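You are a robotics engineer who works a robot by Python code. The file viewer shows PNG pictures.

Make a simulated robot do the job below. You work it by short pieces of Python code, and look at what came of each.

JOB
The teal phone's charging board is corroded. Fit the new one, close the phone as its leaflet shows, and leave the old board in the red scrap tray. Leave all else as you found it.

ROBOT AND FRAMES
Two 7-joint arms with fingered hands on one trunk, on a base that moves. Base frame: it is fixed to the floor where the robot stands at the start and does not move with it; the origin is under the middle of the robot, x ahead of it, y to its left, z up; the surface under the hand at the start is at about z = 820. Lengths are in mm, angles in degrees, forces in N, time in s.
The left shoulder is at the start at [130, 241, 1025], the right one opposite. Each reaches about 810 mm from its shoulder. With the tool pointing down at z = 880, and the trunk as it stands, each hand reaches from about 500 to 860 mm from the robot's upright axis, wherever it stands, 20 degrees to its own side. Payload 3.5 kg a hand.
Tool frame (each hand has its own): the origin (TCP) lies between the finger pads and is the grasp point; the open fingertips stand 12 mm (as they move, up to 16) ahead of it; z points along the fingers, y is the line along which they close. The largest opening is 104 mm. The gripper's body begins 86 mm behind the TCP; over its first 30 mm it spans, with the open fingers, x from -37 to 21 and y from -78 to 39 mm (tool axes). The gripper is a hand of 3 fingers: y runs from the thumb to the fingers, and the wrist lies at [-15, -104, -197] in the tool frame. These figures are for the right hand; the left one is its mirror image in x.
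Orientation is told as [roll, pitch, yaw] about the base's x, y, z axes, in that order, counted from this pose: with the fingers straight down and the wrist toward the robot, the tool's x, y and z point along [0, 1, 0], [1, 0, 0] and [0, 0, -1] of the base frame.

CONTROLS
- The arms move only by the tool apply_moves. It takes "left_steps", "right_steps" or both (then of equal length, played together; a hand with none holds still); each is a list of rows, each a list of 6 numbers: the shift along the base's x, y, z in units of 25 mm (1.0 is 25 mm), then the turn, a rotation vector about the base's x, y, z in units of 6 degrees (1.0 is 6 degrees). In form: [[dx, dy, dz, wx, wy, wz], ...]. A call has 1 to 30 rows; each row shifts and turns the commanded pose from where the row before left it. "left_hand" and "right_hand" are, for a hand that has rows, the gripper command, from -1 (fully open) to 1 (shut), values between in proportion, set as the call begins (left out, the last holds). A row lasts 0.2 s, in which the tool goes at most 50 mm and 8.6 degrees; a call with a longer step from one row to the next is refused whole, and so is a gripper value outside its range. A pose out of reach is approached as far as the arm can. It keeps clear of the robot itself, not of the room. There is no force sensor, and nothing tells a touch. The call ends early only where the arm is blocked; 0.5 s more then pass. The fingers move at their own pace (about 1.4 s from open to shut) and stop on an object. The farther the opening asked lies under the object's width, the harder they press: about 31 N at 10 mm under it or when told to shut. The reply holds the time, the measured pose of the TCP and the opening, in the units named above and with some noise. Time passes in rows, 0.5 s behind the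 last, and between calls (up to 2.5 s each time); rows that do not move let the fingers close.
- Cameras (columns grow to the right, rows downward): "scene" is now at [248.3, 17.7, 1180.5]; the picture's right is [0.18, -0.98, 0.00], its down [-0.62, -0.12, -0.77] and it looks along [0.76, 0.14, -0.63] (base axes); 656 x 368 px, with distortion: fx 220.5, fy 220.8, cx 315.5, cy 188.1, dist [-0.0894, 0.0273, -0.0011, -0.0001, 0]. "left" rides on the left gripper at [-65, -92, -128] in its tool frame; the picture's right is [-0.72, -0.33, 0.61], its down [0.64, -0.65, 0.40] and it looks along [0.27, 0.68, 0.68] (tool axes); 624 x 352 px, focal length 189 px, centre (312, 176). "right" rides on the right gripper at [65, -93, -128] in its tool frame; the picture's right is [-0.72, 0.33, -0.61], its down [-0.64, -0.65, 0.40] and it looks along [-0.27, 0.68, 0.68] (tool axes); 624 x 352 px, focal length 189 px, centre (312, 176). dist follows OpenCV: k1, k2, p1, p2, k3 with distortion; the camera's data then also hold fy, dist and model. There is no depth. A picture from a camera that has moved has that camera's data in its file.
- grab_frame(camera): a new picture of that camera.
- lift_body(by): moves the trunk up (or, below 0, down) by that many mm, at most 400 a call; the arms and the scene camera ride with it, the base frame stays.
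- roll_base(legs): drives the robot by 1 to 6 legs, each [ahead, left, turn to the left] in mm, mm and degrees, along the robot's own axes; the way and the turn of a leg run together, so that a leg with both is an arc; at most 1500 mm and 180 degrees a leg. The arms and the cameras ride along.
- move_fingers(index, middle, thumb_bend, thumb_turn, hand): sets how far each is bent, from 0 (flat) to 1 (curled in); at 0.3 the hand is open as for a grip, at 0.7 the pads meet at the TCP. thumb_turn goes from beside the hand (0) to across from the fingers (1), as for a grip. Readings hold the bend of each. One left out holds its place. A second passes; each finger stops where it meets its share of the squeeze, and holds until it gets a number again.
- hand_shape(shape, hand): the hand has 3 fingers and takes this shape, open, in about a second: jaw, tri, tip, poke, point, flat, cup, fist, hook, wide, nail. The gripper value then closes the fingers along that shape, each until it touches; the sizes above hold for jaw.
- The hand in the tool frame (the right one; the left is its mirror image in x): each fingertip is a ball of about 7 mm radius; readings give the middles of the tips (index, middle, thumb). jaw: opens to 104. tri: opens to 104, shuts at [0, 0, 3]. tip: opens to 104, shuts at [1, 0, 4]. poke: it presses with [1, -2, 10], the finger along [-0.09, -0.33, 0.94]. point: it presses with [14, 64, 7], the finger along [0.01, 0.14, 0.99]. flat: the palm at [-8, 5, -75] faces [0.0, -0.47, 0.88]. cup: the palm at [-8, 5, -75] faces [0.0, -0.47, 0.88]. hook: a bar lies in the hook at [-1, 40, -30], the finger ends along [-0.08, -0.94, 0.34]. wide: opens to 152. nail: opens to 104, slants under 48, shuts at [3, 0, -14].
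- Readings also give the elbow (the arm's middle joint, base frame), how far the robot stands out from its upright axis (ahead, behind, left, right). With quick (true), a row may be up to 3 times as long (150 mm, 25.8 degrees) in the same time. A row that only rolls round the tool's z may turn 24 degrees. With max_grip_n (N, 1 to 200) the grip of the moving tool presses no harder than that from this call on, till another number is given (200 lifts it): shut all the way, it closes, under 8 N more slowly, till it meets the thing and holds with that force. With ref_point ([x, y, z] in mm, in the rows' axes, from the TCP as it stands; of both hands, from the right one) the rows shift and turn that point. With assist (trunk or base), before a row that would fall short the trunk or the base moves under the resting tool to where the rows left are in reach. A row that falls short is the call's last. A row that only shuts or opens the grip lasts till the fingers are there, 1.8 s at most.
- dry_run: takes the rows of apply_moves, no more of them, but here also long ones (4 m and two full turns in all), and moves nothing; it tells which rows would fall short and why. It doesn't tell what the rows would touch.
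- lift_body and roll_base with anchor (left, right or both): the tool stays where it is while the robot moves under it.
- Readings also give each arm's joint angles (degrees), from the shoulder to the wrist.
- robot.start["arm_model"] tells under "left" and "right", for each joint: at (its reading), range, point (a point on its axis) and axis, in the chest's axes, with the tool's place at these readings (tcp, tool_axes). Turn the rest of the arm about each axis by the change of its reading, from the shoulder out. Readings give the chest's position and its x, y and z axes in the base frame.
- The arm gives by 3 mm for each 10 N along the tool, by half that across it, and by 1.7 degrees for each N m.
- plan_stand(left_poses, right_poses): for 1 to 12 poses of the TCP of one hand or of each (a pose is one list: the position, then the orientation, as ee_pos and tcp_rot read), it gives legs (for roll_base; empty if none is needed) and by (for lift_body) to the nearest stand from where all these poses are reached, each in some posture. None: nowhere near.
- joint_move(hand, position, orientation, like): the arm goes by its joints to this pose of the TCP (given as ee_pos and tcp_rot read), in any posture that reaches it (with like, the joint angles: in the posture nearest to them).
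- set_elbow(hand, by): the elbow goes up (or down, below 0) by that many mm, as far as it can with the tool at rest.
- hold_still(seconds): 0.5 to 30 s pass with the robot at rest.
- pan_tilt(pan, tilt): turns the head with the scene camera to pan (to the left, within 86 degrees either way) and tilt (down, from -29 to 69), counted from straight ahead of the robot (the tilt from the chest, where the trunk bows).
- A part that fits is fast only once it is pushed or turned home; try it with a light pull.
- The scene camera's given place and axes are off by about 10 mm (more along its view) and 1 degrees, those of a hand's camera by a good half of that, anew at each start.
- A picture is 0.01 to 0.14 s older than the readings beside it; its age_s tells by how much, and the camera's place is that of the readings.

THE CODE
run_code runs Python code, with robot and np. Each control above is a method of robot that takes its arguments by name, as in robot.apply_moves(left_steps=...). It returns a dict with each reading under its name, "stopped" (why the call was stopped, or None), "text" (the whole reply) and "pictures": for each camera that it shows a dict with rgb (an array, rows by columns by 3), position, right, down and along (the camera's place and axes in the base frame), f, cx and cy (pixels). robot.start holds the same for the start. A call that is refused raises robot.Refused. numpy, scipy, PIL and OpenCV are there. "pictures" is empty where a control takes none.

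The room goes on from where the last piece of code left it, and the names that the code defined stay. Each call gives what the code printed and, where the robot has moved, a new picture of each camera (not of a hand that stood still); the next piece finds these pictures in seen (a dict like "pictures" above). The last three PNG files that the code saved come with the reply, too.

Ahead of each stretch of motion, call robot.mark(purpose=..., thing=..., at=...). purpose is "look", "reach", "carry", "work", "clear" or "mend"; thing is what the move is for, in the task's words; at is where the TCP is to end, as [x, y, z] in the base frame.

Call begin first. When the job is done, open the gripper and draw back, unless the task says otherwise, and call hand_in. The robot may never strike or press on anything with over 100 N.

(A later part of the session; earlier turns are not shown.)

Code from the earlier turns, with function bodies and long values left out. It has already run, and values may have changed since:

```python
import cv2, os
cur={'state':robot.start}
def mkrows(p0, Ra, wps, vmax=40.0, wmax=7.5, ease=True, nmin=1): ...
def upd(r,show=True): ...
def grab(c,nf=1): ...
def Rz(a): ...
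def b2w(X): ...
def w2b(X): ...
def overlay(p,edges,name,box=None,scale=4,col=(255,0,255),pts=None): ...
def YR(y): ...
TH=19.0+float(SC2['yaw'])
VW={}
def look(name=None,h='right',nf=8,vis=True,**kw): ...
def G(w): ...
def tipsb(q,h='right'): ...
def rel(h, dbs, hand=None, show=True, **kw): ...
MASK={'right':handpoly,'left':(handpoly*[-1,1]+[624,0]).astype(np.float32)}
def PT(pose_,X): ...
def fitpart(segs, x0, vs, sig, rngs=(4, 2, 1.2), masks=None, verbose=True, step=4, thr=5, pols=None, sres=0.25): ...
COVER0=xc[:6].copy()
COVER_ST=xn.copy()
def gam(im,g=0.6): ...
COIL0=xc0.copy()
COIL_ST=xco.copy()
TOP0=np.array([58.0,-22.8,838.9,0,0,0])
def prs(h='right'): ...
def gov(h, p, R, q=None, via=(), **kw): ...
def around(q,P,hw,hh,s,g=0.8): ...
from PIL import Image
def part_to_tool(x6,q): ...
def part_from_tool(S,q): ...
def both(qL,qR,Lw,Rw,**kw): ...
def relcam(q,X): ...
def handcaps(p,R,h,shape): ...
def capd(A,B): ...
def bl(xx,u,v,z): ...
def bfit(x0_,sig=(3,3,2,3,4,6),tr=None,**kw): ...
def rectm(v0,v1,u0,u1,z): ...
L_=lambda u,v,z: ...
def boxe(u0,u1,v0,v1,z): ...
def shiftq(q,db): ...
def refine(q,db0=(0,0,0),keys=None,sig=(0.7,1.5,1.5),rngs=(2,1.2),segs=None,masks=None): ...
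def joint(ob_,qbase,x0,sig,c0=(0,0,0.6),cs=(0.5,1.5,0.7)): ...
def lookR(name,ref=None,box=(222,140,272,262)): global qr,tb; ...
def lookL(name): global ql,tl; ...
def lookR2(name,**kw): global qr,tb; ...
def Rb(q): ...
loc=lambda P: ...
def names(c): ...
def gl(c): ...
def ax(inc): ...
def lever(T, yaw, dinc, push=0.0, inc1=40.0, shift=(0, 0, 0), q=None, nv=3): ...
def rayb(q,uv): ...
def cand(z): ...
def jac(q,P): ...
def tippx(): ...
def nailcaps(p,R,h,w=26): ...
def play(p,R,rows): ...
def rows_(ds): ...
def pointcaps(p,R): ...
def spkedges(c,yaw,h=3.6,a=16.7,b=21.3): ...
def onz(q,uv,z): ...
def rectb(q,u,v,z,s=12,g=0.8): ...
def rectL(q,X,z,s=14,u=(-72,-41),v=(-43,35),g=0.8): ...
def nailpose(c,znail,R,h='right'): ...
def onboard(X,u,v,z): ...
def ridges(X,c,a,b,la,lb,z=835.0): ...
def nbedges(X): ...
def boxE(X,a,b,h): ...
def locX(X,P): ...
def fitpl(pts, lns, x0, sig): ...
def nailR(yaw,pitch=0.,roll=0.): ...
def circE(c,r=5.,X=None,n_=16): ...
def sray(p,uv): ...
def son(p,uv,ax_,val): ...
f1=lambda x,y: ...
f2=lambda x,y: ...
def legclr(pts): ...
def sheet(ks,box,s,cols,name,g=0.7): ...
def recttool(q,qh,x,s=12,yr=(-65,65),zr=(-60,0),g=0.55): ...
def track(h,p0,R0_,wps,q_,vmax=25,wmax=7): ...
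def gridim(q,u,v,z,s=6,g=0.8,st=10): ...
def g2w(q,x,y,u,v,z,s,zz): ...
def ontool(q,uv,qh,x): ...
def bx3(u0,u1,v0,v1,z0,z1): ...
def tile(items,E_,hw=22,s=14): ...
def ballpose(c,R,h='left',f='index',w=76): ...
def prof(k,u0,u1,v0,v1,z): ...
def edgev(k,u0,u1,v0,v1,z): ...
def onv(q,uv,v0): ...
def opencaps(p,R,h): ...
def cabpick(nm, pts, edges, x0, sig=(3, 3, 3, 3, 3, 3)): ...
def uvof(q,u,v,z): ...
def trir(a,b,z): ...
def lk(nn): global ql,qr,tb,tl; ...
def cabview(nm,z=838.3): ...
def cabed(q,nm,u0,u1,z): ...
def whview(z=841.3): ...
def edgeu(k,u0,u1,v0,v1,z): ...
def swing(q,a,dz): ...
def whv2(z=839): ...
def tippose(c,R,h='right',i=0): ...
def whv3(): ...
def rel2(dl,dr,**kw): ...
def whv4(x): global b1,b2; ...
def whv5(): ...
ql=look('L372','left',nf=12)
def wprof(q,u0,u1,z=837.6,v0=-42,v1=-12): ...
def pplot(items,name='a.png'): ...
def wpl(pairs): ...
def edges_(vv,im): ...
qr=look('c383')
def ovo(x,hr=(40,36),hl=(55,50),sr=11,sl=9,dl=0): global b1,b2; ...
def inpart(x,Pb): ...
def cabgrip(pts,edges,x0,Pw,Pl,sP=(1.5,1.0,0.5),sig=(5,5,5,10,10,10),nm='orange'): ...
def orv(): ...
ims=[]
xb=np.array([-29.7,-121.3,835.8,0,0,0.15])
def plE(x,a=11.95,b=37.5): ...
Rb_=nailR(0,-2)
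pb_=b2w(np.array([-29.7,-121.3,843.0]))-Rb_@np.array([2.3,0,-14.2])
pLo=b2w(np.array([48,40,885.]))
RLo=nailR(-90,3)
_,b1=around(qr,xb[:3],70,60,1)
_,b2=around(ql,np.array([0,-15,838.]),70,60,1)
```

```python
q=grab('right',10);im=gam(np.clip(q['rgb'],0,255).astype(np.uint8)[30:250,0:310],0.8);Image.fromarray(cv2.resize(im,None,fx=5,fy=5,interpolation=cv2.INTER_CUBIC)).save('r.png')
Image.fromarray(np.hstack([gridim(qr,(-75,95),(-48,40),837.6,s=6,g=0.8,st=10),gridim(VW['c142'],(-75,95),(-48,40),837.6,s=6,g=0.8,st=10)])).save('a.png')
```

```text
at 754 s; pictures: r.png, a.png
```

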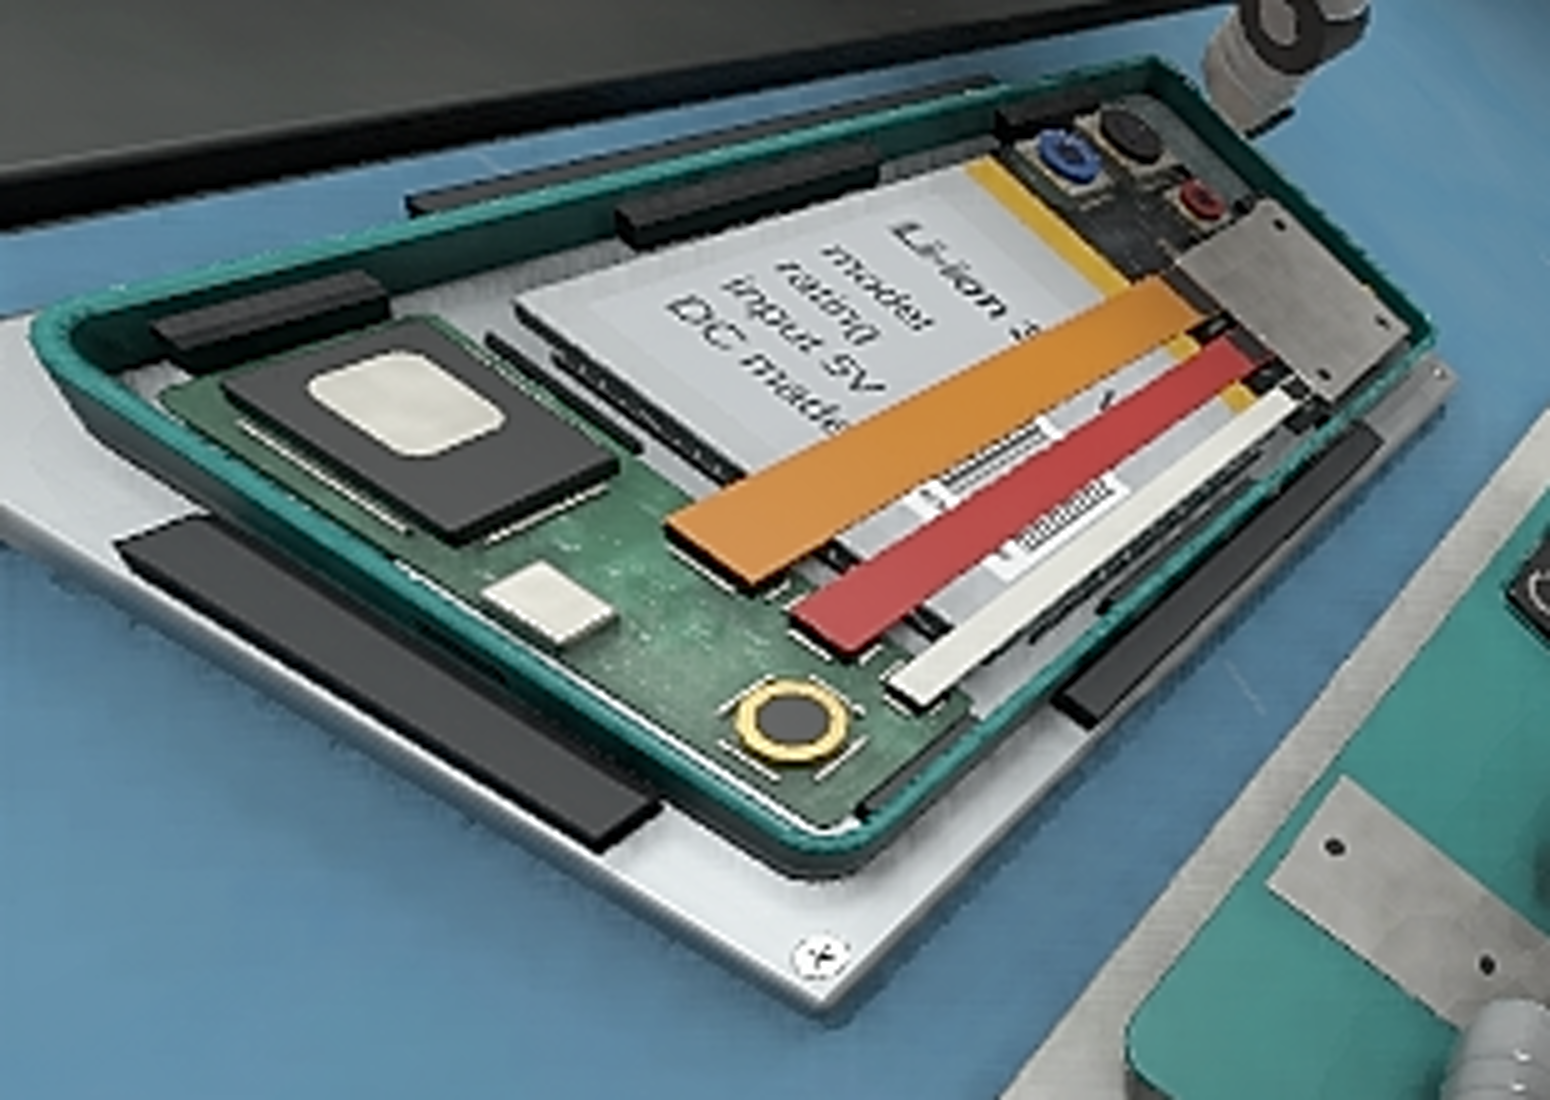

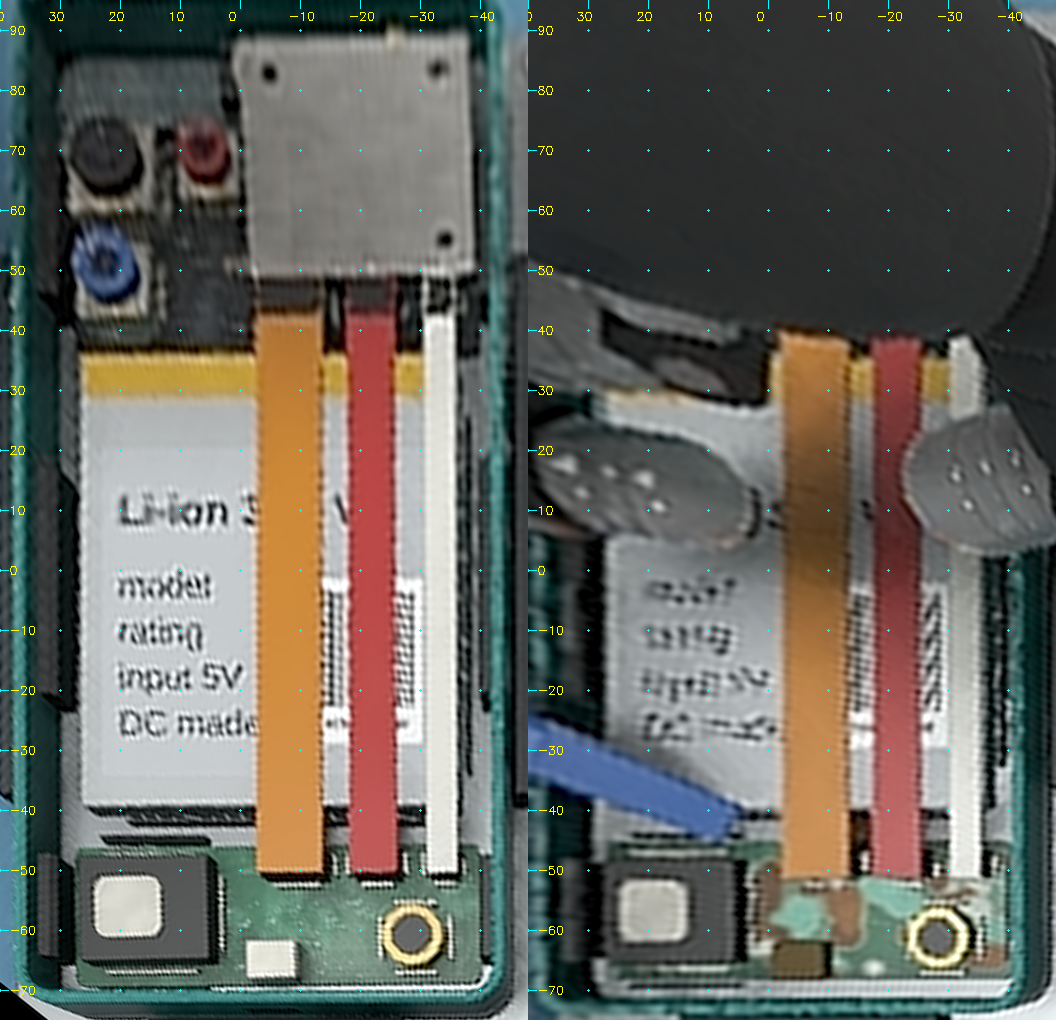

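```python
Rb_=nailR(0.1,-1.5);f_=np.array(cur['state']['right_fingertips']);mid=(f_[0]+f_[2])/2
pb_=b2w(np.array([-29.7,-121.3,841.3]))-Rb_@mid
gov('right',pb_,Rb_,qr,via=[(pb_+[0,0,5],Rb_)],vmax=5,mark=('reach','bottom plate'))
qr=look('c398');tb=tipsb(qr);print(tb.round(1))
_,b1=around(qr,xb[:3],60,50,1);Image.fromarray(gam(overlay(qr,plE(xb),None,b1,8),0.8)).save('r.png')
```

```text
t 755.5 [ -30.02 -124.78  827.2 ] [-0.1, -1.6, 19.2] w 28.6 [[1.0, 21.6, -13.3], [-8.4, -3.9, -46.5], [2.2, -22.5, -15.3]] [0.71, 0.93, 0.5, 1.0]
   lines 203 patches ['scrNR', 'blue', 'dark', 'bLi', 'bmod', 'binp', 'byel'] ph [ 0.8  -0.04 -0.01] sd [0.09 0.07 0.11]
look c398 tcp(b) [ -30.04 -124.39  827.4 ] rpy [ 0.04 -1.49 -0.04] | cam [ -29.61 -122.76  827.76] | read [ -30.02 -124.78  827.2 ] d [ 0.19 -2.   -0.25  0.1   0.04  0.06]
[[  -8.8 -123.4  841.3]
 [ -35.2 -132.8  873.8]
 [ -52.9 -122.2  842.1]]
at 756 s; pictures: scene, right, r.png
```

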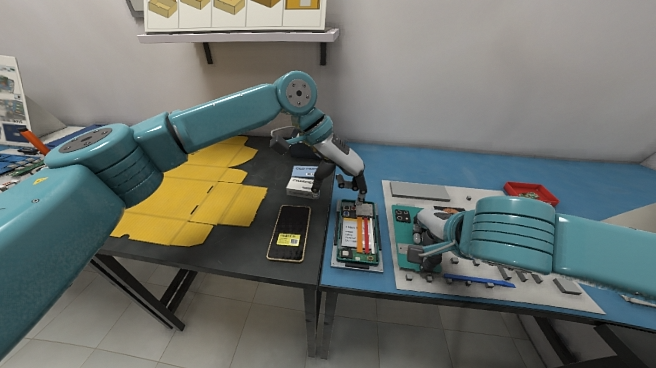

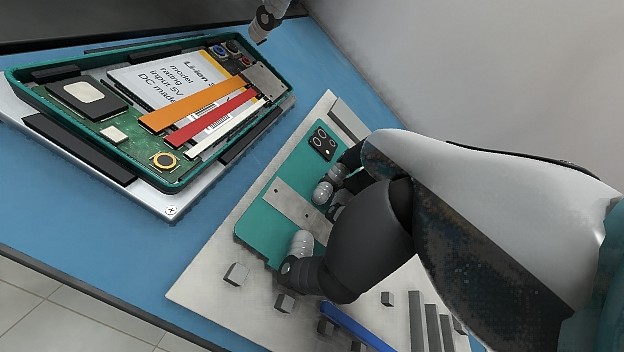

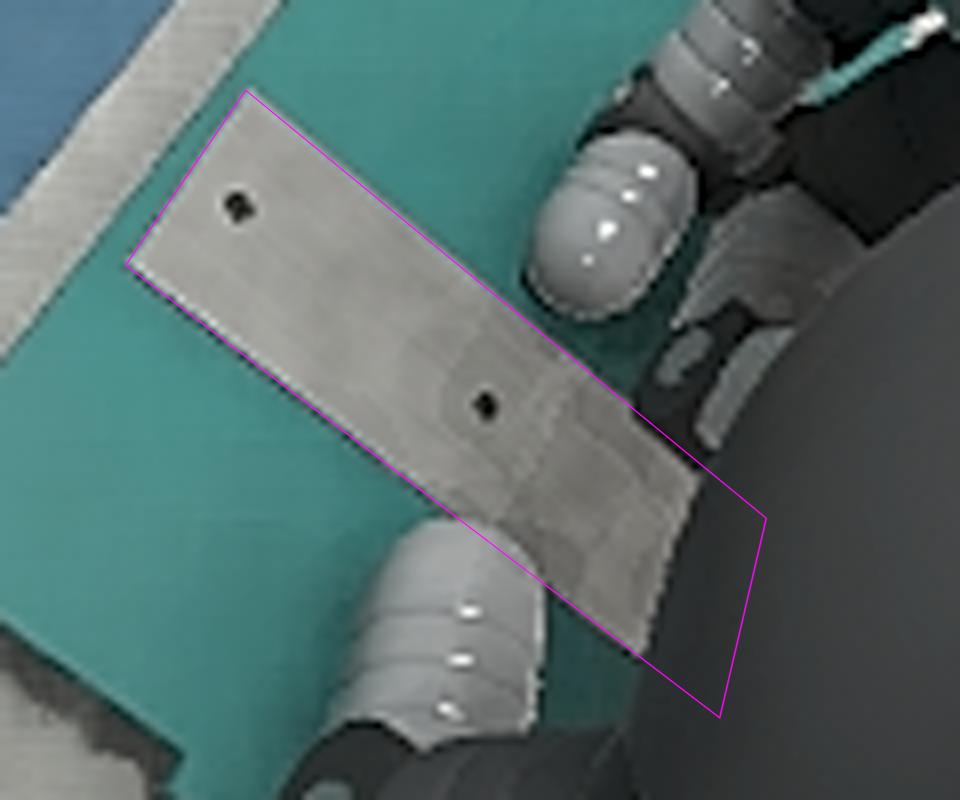

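```python
rel('right',[(0.6,0.8,-1.2)])
rel('right',[(0,0,0)],hand=G(11),max_grip_n=5)
qr=look('c399');tb=tipsb(qr);print(tb.round(1))
_,b1=around(qr,xb[:3],60,50,1);Image.fromarray(gam(overlay(qr,plE(xb),None,b1,8),0.8)).save('r.png')
```

```text
t 756.1 stop None [ -29.88 -123.77  826.8 ] [0.1, -1.7, 19.3] w 28.8 [[1.0, 21.6, -13.3], [-8.4, -3.9, -46.5], [2.2, -22.5, -15.3]]
t 756.8 stop None [ -30.16 -123.67  827.2 ] [0.0, -1.6, 19.2] w 21.1 [[2.0, 17.3, -13.8], [-8.4, -3.9, -46.5], [2.0, -18.2, -15.9]]
   lines 203 patches ['scrNR', 'dark', 'bLi', 'bmod', 'binp', 'byel'] ph [0.94 0.02 0.01] sd [0.09 0.07 0.1 ]
look c399 tcp(b) [ -31.08 -123.53  827.9 ] rpy [ 0.02 -1.44 -0.06] | cam [ -30.63 -122.21  829.01] | read [ -30.16 -123.67  827.2 ] d [ 0.05 -1.49 -1.06 -0.    0.03  0.06]
[[ -14.1 -121.5  842.1]
 [ -36.1 -131.9  874.3]
 [ -49.7 -121.5  843.3]]
at 757 s; pictures: scene, right, r.png
```

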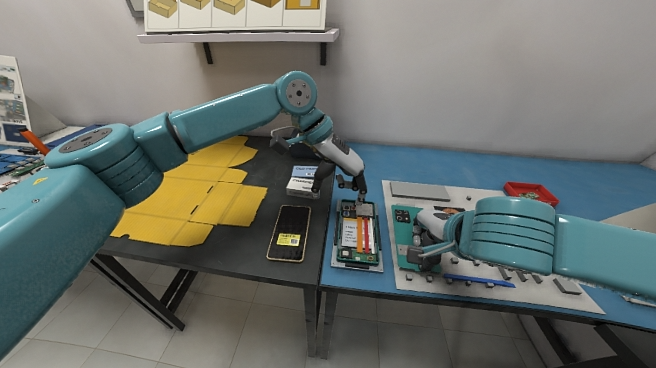

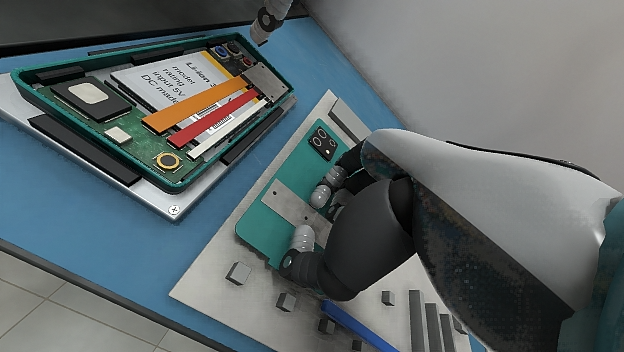

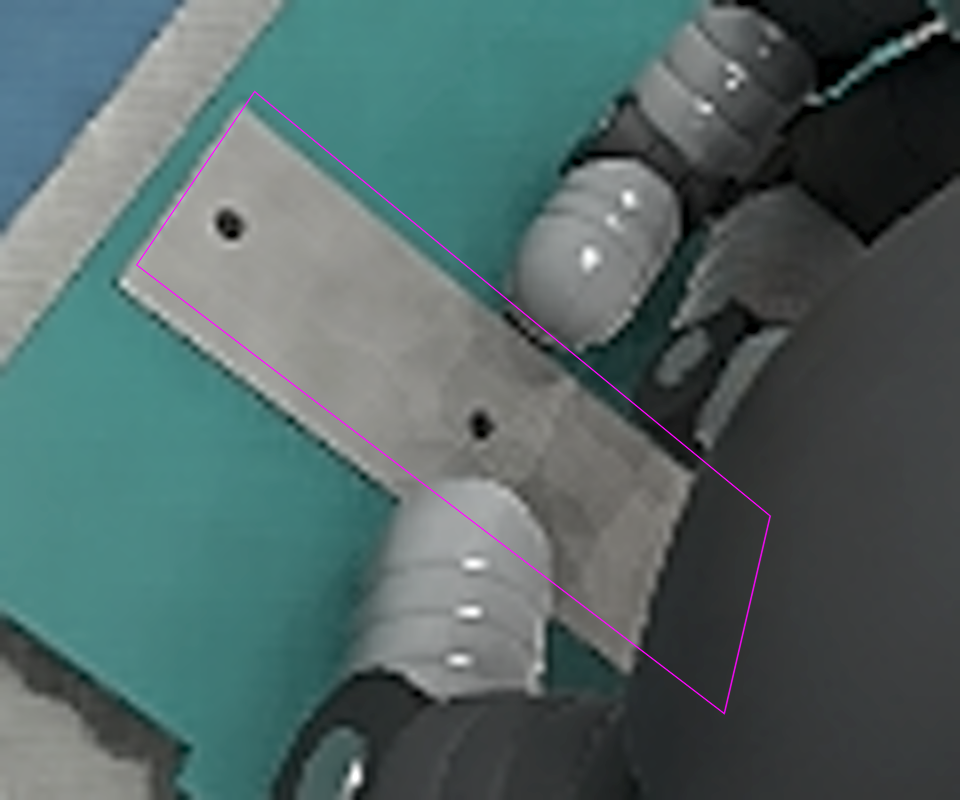

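```python
rel('right',[(0,0,0),(0,0,0)],hand=G(11),max_grip_n=8)
qr=look('c400');tb=tipsb(qr);print(tb.round(1))
BS=[((-11.95,37.5,0),(11.95,37.5,0)),((-11.95,37.5,0),(-11.95,8,0)),((11.95,37.5,0),(11.95,8,0)),((11.95,-8,0),(11.95,-22,0)),((-11.95,-17,0),(-11.95,-23,0))]
def bfit(x0,vs,segs=BS,sig=(2,2,1,3,3,3)):
    x,W_=fitpart(segs,x0,vs,sig,masks=[MASK['right'],MASK['left']],rngs=(3,2,1.2),verbose=False,step=2);print('plate',x.round(2));return x
xb=bfit(xb+[-2.5,0,0,0,0,0],[qr],sig=(2,2,0.3,0.5,2,3))
_,b1=around(qr,xb[:3],60,50,1);Image.fromarray(gam(overlay(qr,plE(xb),None,b1,8),0.8)).save('r.png')
```

```text
t 757.5 stop None [ -30.07 -123.7   827.  ] [0.0, -1.6, 19.2] w 19.4 [[2.8, 16.9, -13.9], [-8.5, -4.3, -52.4], [2.0, -18.2, -15.9]]
   lines 202 patches ['scrNR', 'blue', 'dark', 'bLi', 'bmod', 'binp', 'byel'] ph [ 0.92 -0.    0.01] sd [0.09 0.07 0.1 ]
look c400 tcp(b) [ -30.9  -123.5   827.65] rpy [ 0.03 -1.45 -0.05] | cam [ -30.51 -122.24  828.83] | read [ -30.07 -123.7   827.  ] d [ 0.07 -1.46 -1.13  0.01  0.03  0.06]
[[ -14.4 -120.7  842. ]
 [ -36.5 -132.   879.9]
 [ -49.5 -121.5  843.1]]
plate [ -32.42 -120.78  835.81    0.12   -0.4     0.05]
at 758 s; pictures: scene, r.png
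```

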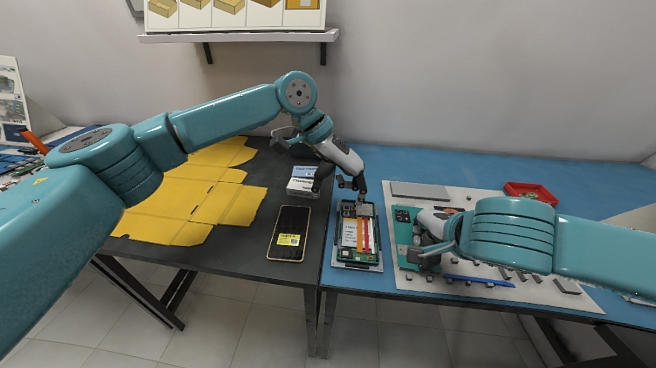

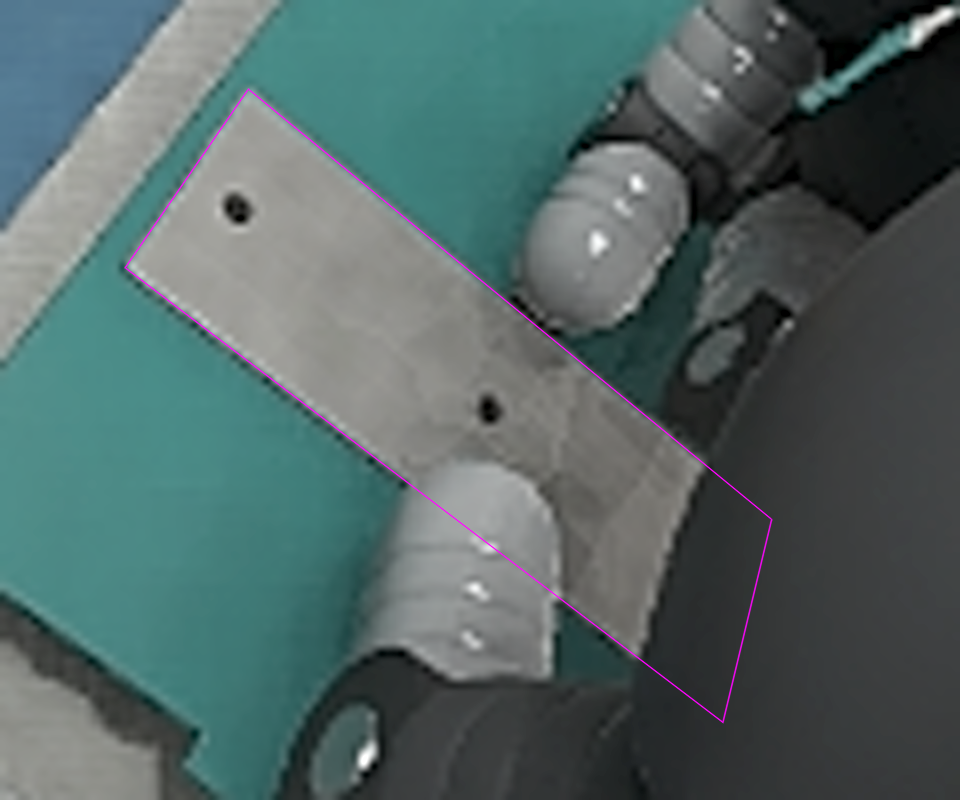

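```python
Sb=part_to_tool(xb,qr)
robot.mark(purpose='carry',thing='bottom plate',at=[float(v) for v in qr['tcp']+[0,0,11]])
rel('right',[(0,0,2.5),(0,0,4),(0,0,5)],max_grip_n=5)
lk(401);xb=bfit(part_from_tool(Sb,qr),[qr,ql],sig=(1,1,1,3,3,2));print(part_from_tool(Sb,qr))
def ovb(x,hr=(60,50),hl=(45,40),sr=8,sl=11):
    _,b1=around(qr,x[:3],*hr,1);Image.fromarray(gam(overlay(qr,plE(x),None,b1,sr),0.8)).save('r.png')
    _,b2=around(ql,x[:3],*hl,1);Image.fromarray(gam(overlay(ql,plE(x),None,b2,sl),0.8)).save('l.png')
ovb(xb)
```

```text
t 758.6 stop None [ -30.27 -124.27  836.1 ] [0.1, -1.4, 19.4] w 13.1 [[3.0, 12.4, -14.7], [-8.6, -4.1, -48.7], [1.8, -14.9, -15.4]]
   lines 209 patches ['scrNR', 'blue', 'dark', 'bLi', 'bmod', 'binp', 'byel'] ph [ 0.81  0.01 -0.  ] sd [0.1  0.07 0.11]
look c401 tcp(b) [ -29.84 -123.36  836.92] rpy [-0.05 -1.32  0.01] | cam [ -31.09 -123.15  837.98] | read [ -30.27 -124.27  836.1 ] d [ 1.31 -0.13 -0.93  0.11  0.04  0.07]
   lines 130 patches ['lab', 'scrNL', 'tph_fr', 'tph_nr', 'blue', 'dark', 'bLi', 'bmod', 'binp', 'byel'] ph [ 0.83 -0.45  0.1 ] sd [0.21 0.13 0.21]
look L401 tcp(b) [ 49.74  42.94 883.61] rpy [ -0.05   4.4  -90.13] | cam [ 50.14  43.79 883.16] | read [ 51.47  43.04 881.8 ] d [-0.04 -1.11  0.57  0.04  0.05  0.06]
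R [[-17.8, -120.3, 851.9], [-35.1, -131.9, 885.5], [-45.1, -121.5, 852.0]] L [[49.5, -2.7, 876.4], [58.9, 43.0, 931.1], [49.7, 88.9, 884.0]]
plate [ -30.35 -119.43  845.67   -2.69   -3.58    1.33]
[ -31.34 -120.63  845.07    0.04   -0.26    0.11]
at 759 s; pictures: scene, right, r.png, l.png
```

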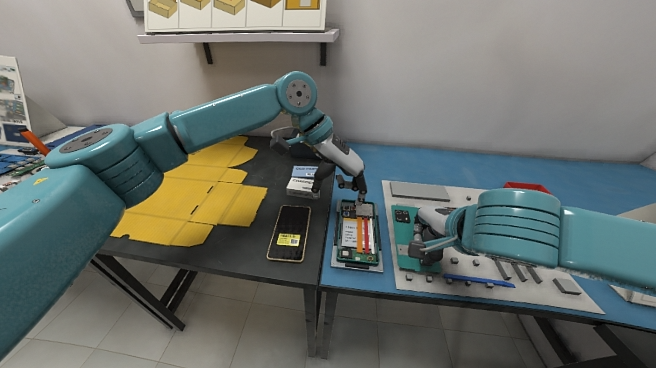

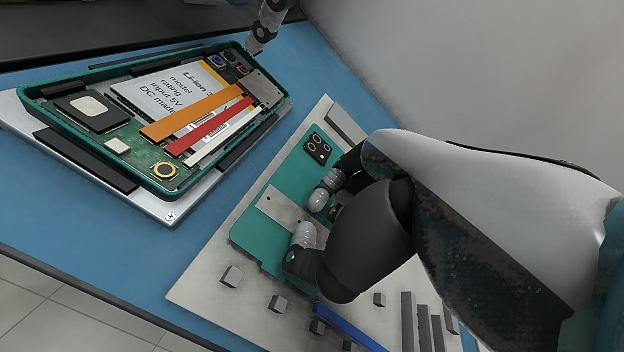

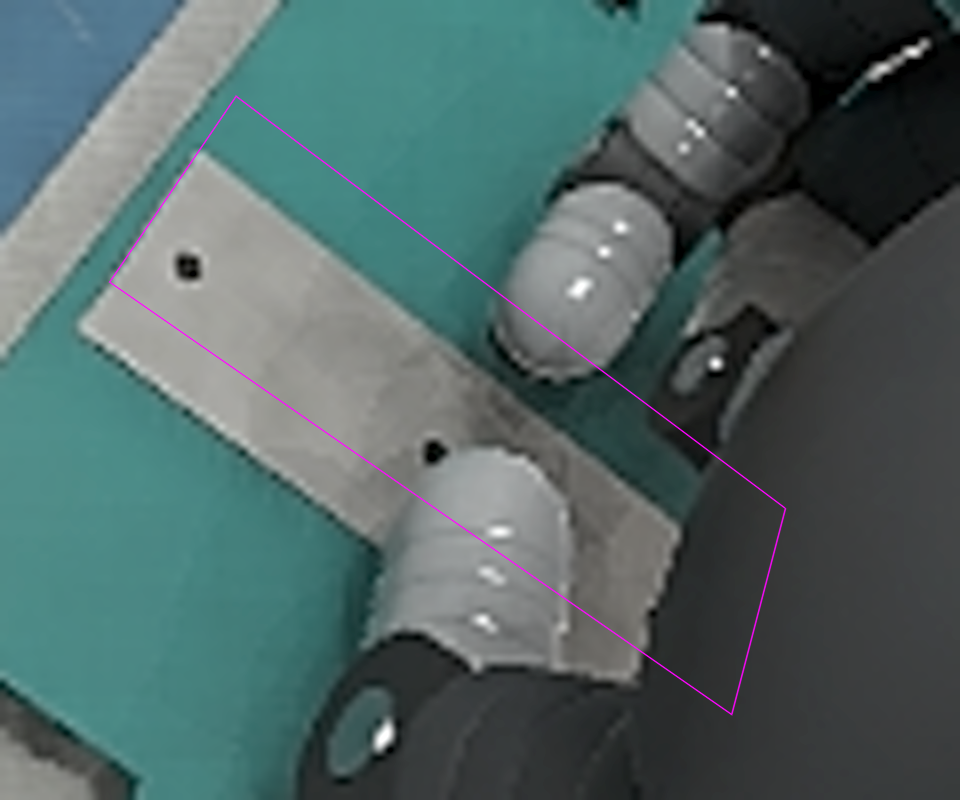

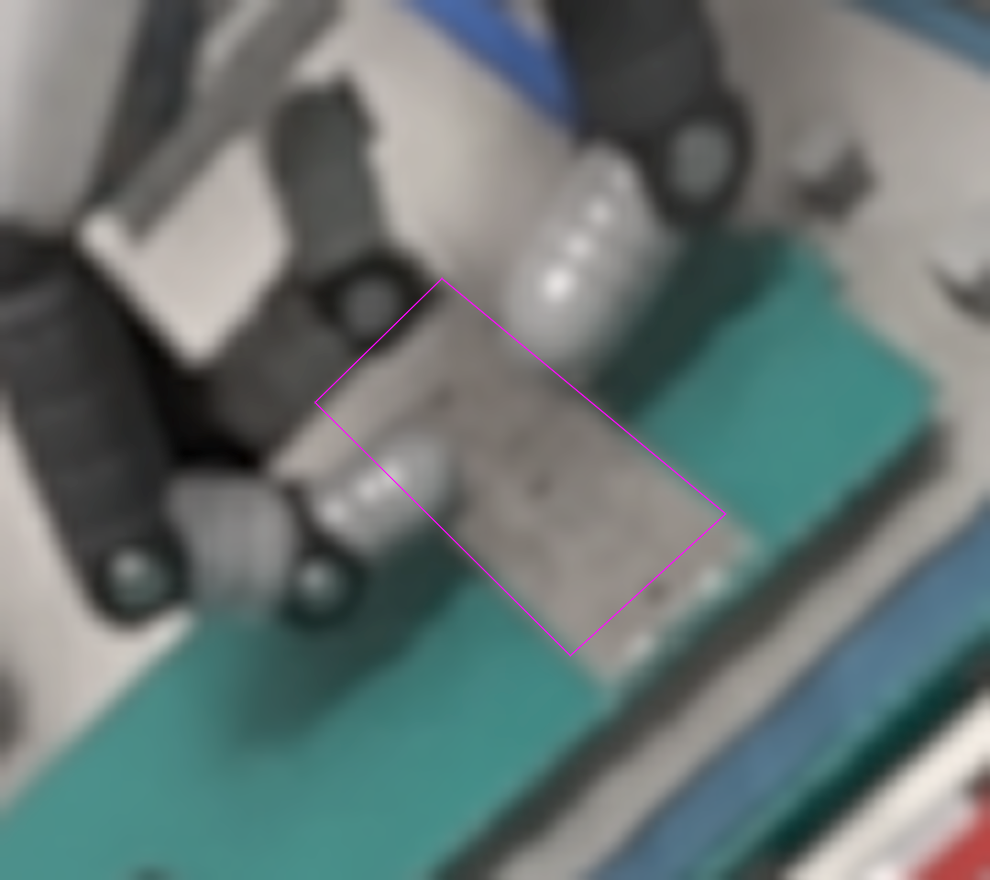

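```python
xb=bfit(np.array([-32.4,-120.8,835.8,0,0,0]),[qr],sig=(2,2,0.1,0.2,0.2,3))
Rb_=nailR(xb[5],-2.0);pb_=b2w(np.array([xb[0],xb[1],840.2]))-Rb_@np.array([2.0,-0.4,-14.3])
robot.mark(purpose='mend',thing='bottom plate',at=[float(v) for v in pb_])
rows=mkrows(qr['tcp'],qr['Rt'],[(pb_+[0,0,7],Rb_),(pb_,Rb_)],3.5,5)
upd(robot.apply_moves(right_steps=rows,right_hand=G(32),max_grip_n=5),False);prs('right')
qr=look('c402');tb=tipsb(qr);print(tb.round(1));ovb(xb)
```

```text
plate [ -31.69 -120.79  835.81    0.01   -0.05    0.98]
t 760.1 [ -29.48 -120.52  826.7 ] [0.1, -2.3, 20.1] w 32.2 [[1.6, 23.4, -14.0], [-8.9, -4.4, -47.1], [1.1, -23.4, -15.0]] [0.7, 0.93, 0.5, 1.0]
   lines 203 patches ['scrNR', 'dark', 'bLi', 'bmod', 'binp'] ph [ 0.81  0.04 -0.  ] sd [0.09 0.07 0.11]
look c402 tcp(b) [ -30.54 -120.83  827.49] rpy [ 0.09 -2.26  0.82] | cam [ -30.66 -119.82  826.83] | read [ -29.48 -120.52  826.7 ] d [ 0.49 -1.    0.71  0.03  0.02  0.01]
[[  -7.7 -118.9  842.4]
 [ -36.7 -129.9  874.4]
 [ -54.5 -120.1  841.6]]
at 760 s; pictures: scene, right, r.png, l.png
```

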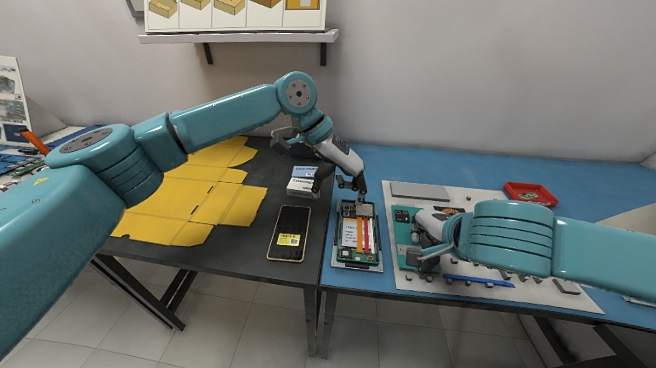

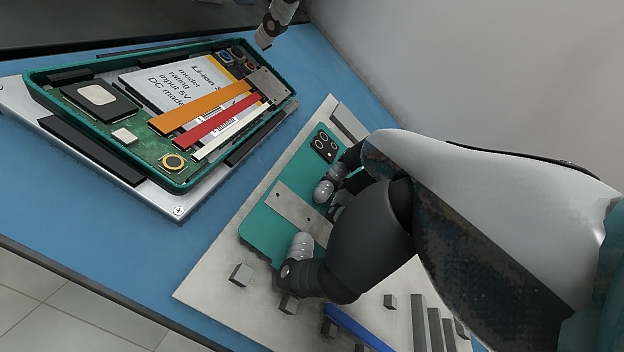

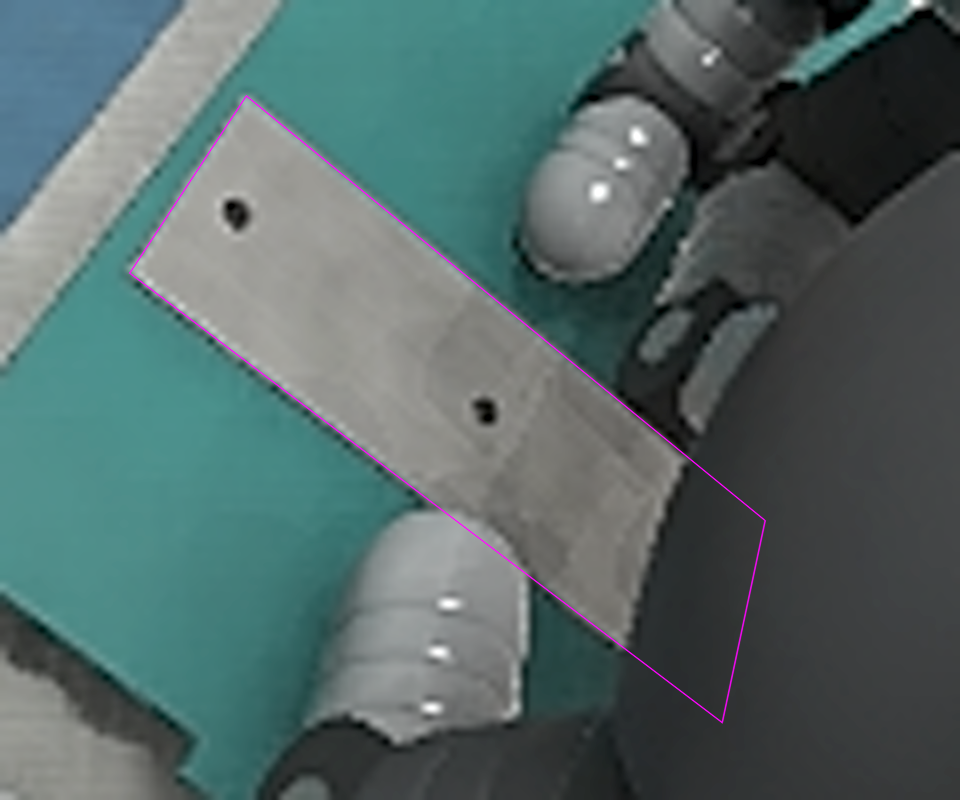

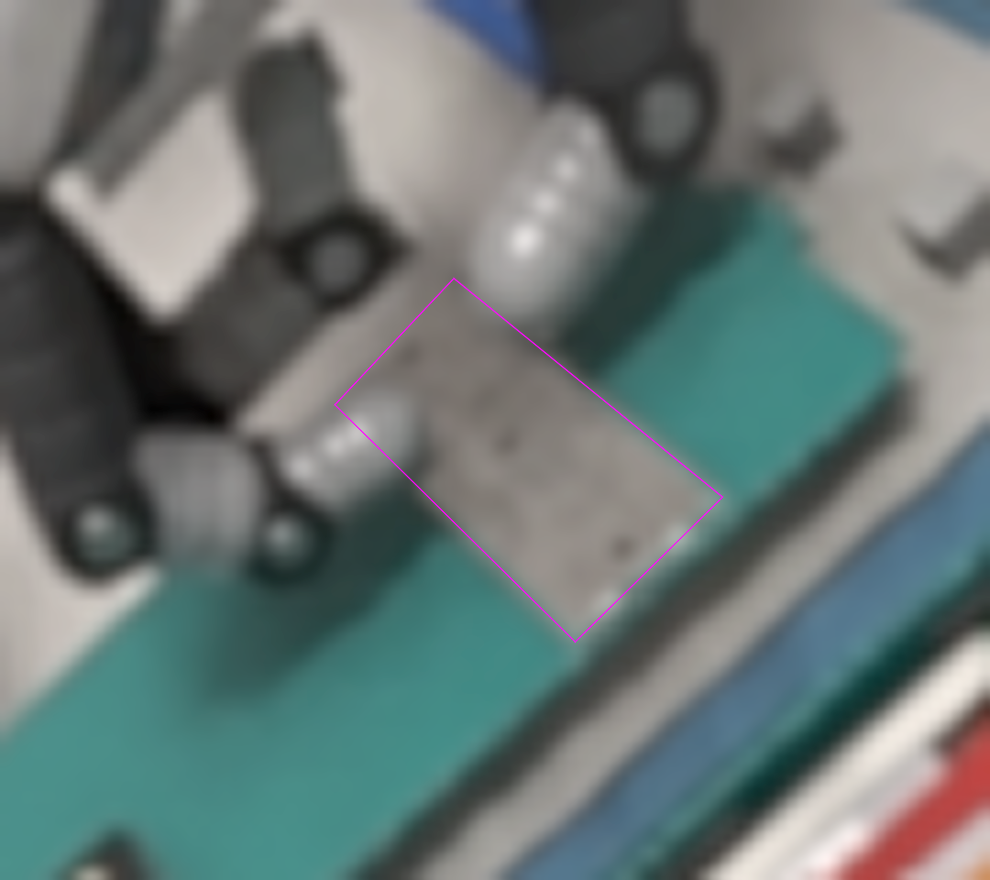

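```python
rel('right',[(0,-0.5,-0.8),(0,0,0),(0,0,0),(0,0,0)],hand=1,max_grip_n=5)
lk(403);xb=bfit(xb,[qr,ql],sig=(2,2,1,2,3,3));ovb(xb)
```

```text
t 761.4 stop None [ -31.1  -122.71  828.3 ] [0.1, -2.3, 20.0] w 19.1 [[2.9, 15.7, -14.3], [-9.0, -4.4, -49.9], [1.1, -18.9, -15.3]]
   lines 203 patches ['scrNR', 'dark', 'pcb', 'bLi', 'bmod', 'binp'] ph [ 0.91 -0.04  0.04] sd [0.09 0.07 0.1 ]
look c403 tcp(b) [ -30.44 -121.66  827.81] rpy [ 0.16 -2.28  0.75] | cam [ -29.32 -121.3   828.93] | read [ -31.1  -122.71  828.3 ] d [-1.   -0.93 -1.12  0.04 -0.01  0.08]
   lines 126 patches ['lab', 'scrNL', 'tph_fr', 'tph_nr', 'blue', 'dark', 'pcb', 'bLi', 'bmod', 'binp', 'byel'] ph [ 0.9  -0.46  0.11] sd [0.21 0.13 0.21]
look L403 tcp(b) [ 49.44  43.   883.89] rpy [ -0.01   4.36 -90.14] | cam [ 49.73  43.94 883.49] | read [ 51.06  43.07 882.1 ] d [ 0.06 -1.09  0.45  0.01  0.03  0.05]
R [[-15.4, -118.6, 842.7], [-36.7, -130.9, 877.5], [-49.9, -120.9, 842.3]] L [[49.2, -2.7, 876.7], [58.6, 43.1, 931.4], [49.5, 89.0, 884.3]]
plate [ -32.91 -120.23  835.72   -0.57   -0.47   -0.1 ]
at 761 s; pictures: scene, right, r.png, l.png
```

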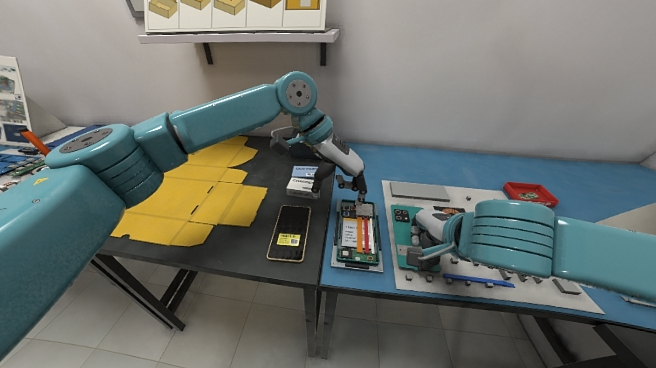

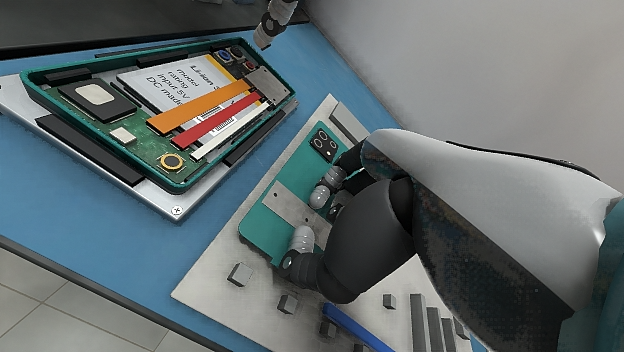

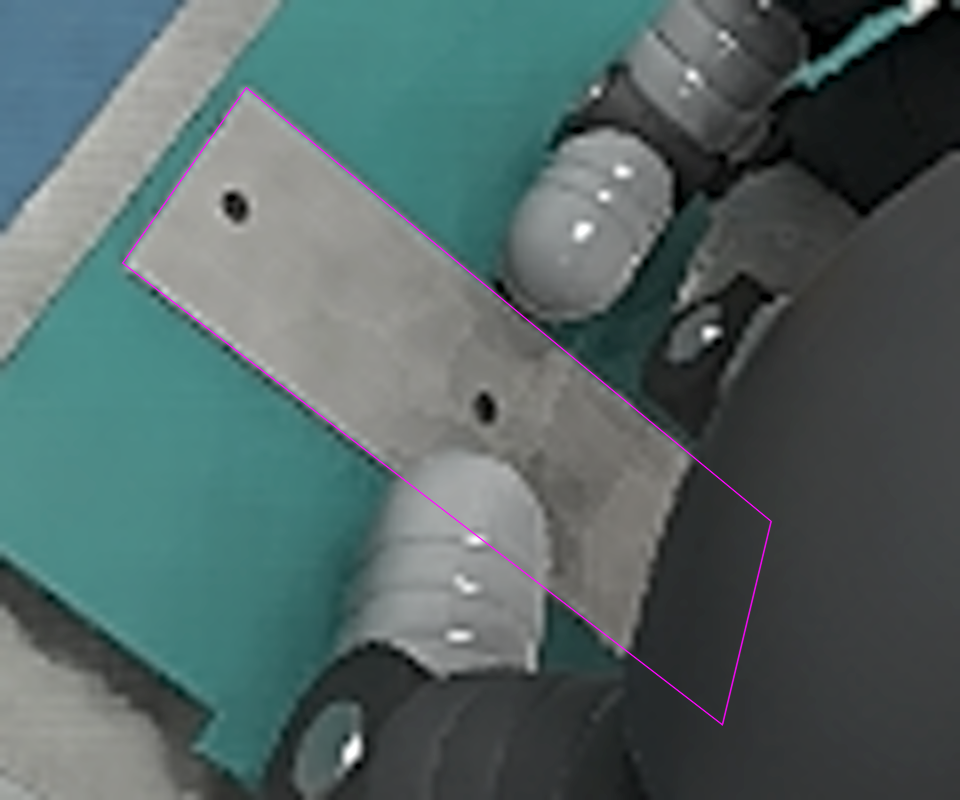

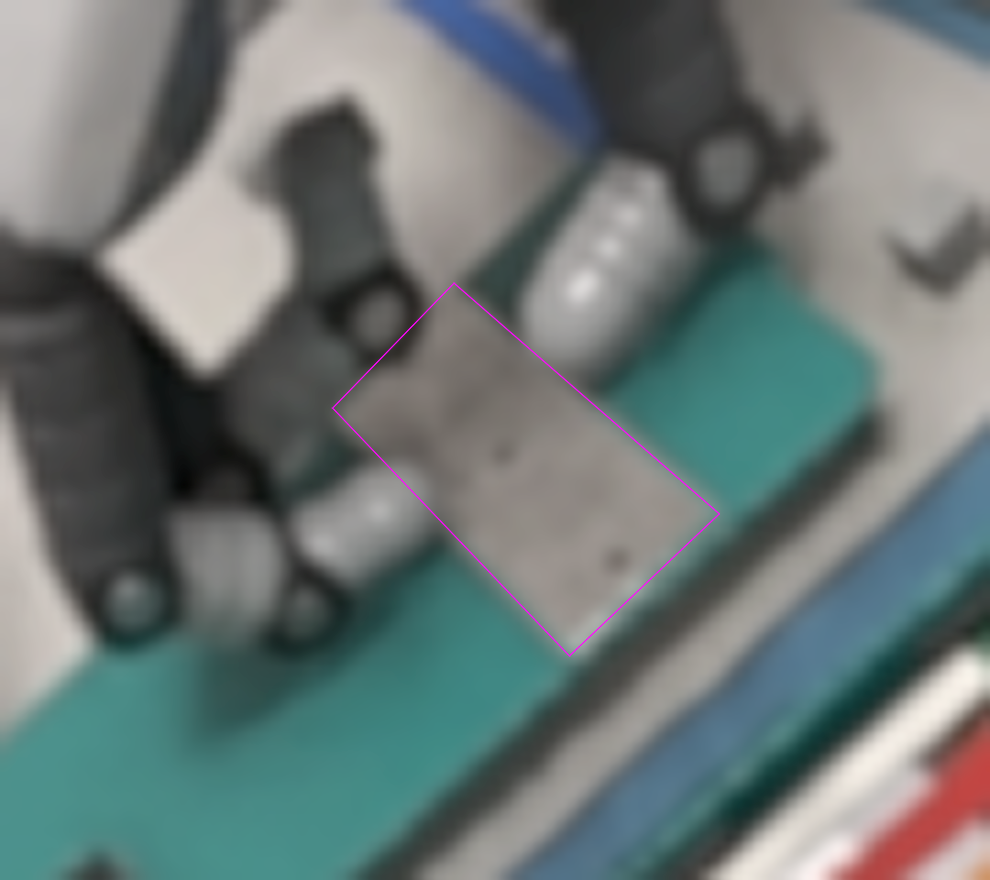

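```python
Sb=part_to_tool(xb,qr)
robot.mark(purpose='carry',thing='bottom plate',at=[float(v) for v in qr['tcp']+[0,0,8]])
rel('right',[(0,0,4),(0,0,4)])
lk(404);xp=part_from_tool(Sb,qr);print(xp);ovb(xp)
```

```text
t 762.3 stop None [ -30.93 -121.92  833.1 ] [0.1, -2.1, 20.1] w 12.2 [[4.2, 10.8, -14.2], [-8.3, -4.4, -51.8], [1.9, -14.7, -16.0]]
   lines 212 patches ['scrNR', 'blue', 'dark', 'pcb', 'bLi', 'bmod', 'binp', 'byel'] ph [0.82 0.01 0.  ] sd [0.09 0.07 0.1 ]
look c404 tcp(b) [ -31.02 -122.55  833.82] rpy [ 0.08 -2.15  0.83] | cam [ -30.81 -121.46  833.99] | read [ -30.93 -121.92  833.1 ] d [ 0.13 -1.17 -0.18  0.01 -0.01  0.04]
   lines 129 patches ['lab', 'scrNL', 'tph_fr', 'tph_nr', 'blue', 'dark', 'bLi', 'bmod', 'binp', 'byel'] ph [ 0.85 -0.45  0.1 ] sd [0.21 0.12 0.21]
look L404 tcp(b) [ 49.74  43.   883.71] rpy [ -0.04   4.37 -90.13] | cam [ 50.1   43.91 883.27] | read [ 51.47  43.04 882.  ] d [-0.01 -1.09  0.51  0.01  0.04  0.06]
R [[-20.8, -118.2, 848.4], [-37.2, -131.0, 885.4], [-46.3, -120.9, 849.3]] L [[49.5, -2.7, 876.5], [58.9, 43.1, 931.2], [49.7, 89.0, 884.1]]
[ -33.48 -121.12  841.73   -0.65   -0.34   -0.02]
at 763 s; pictures: scene, right, r.png, l.png
```

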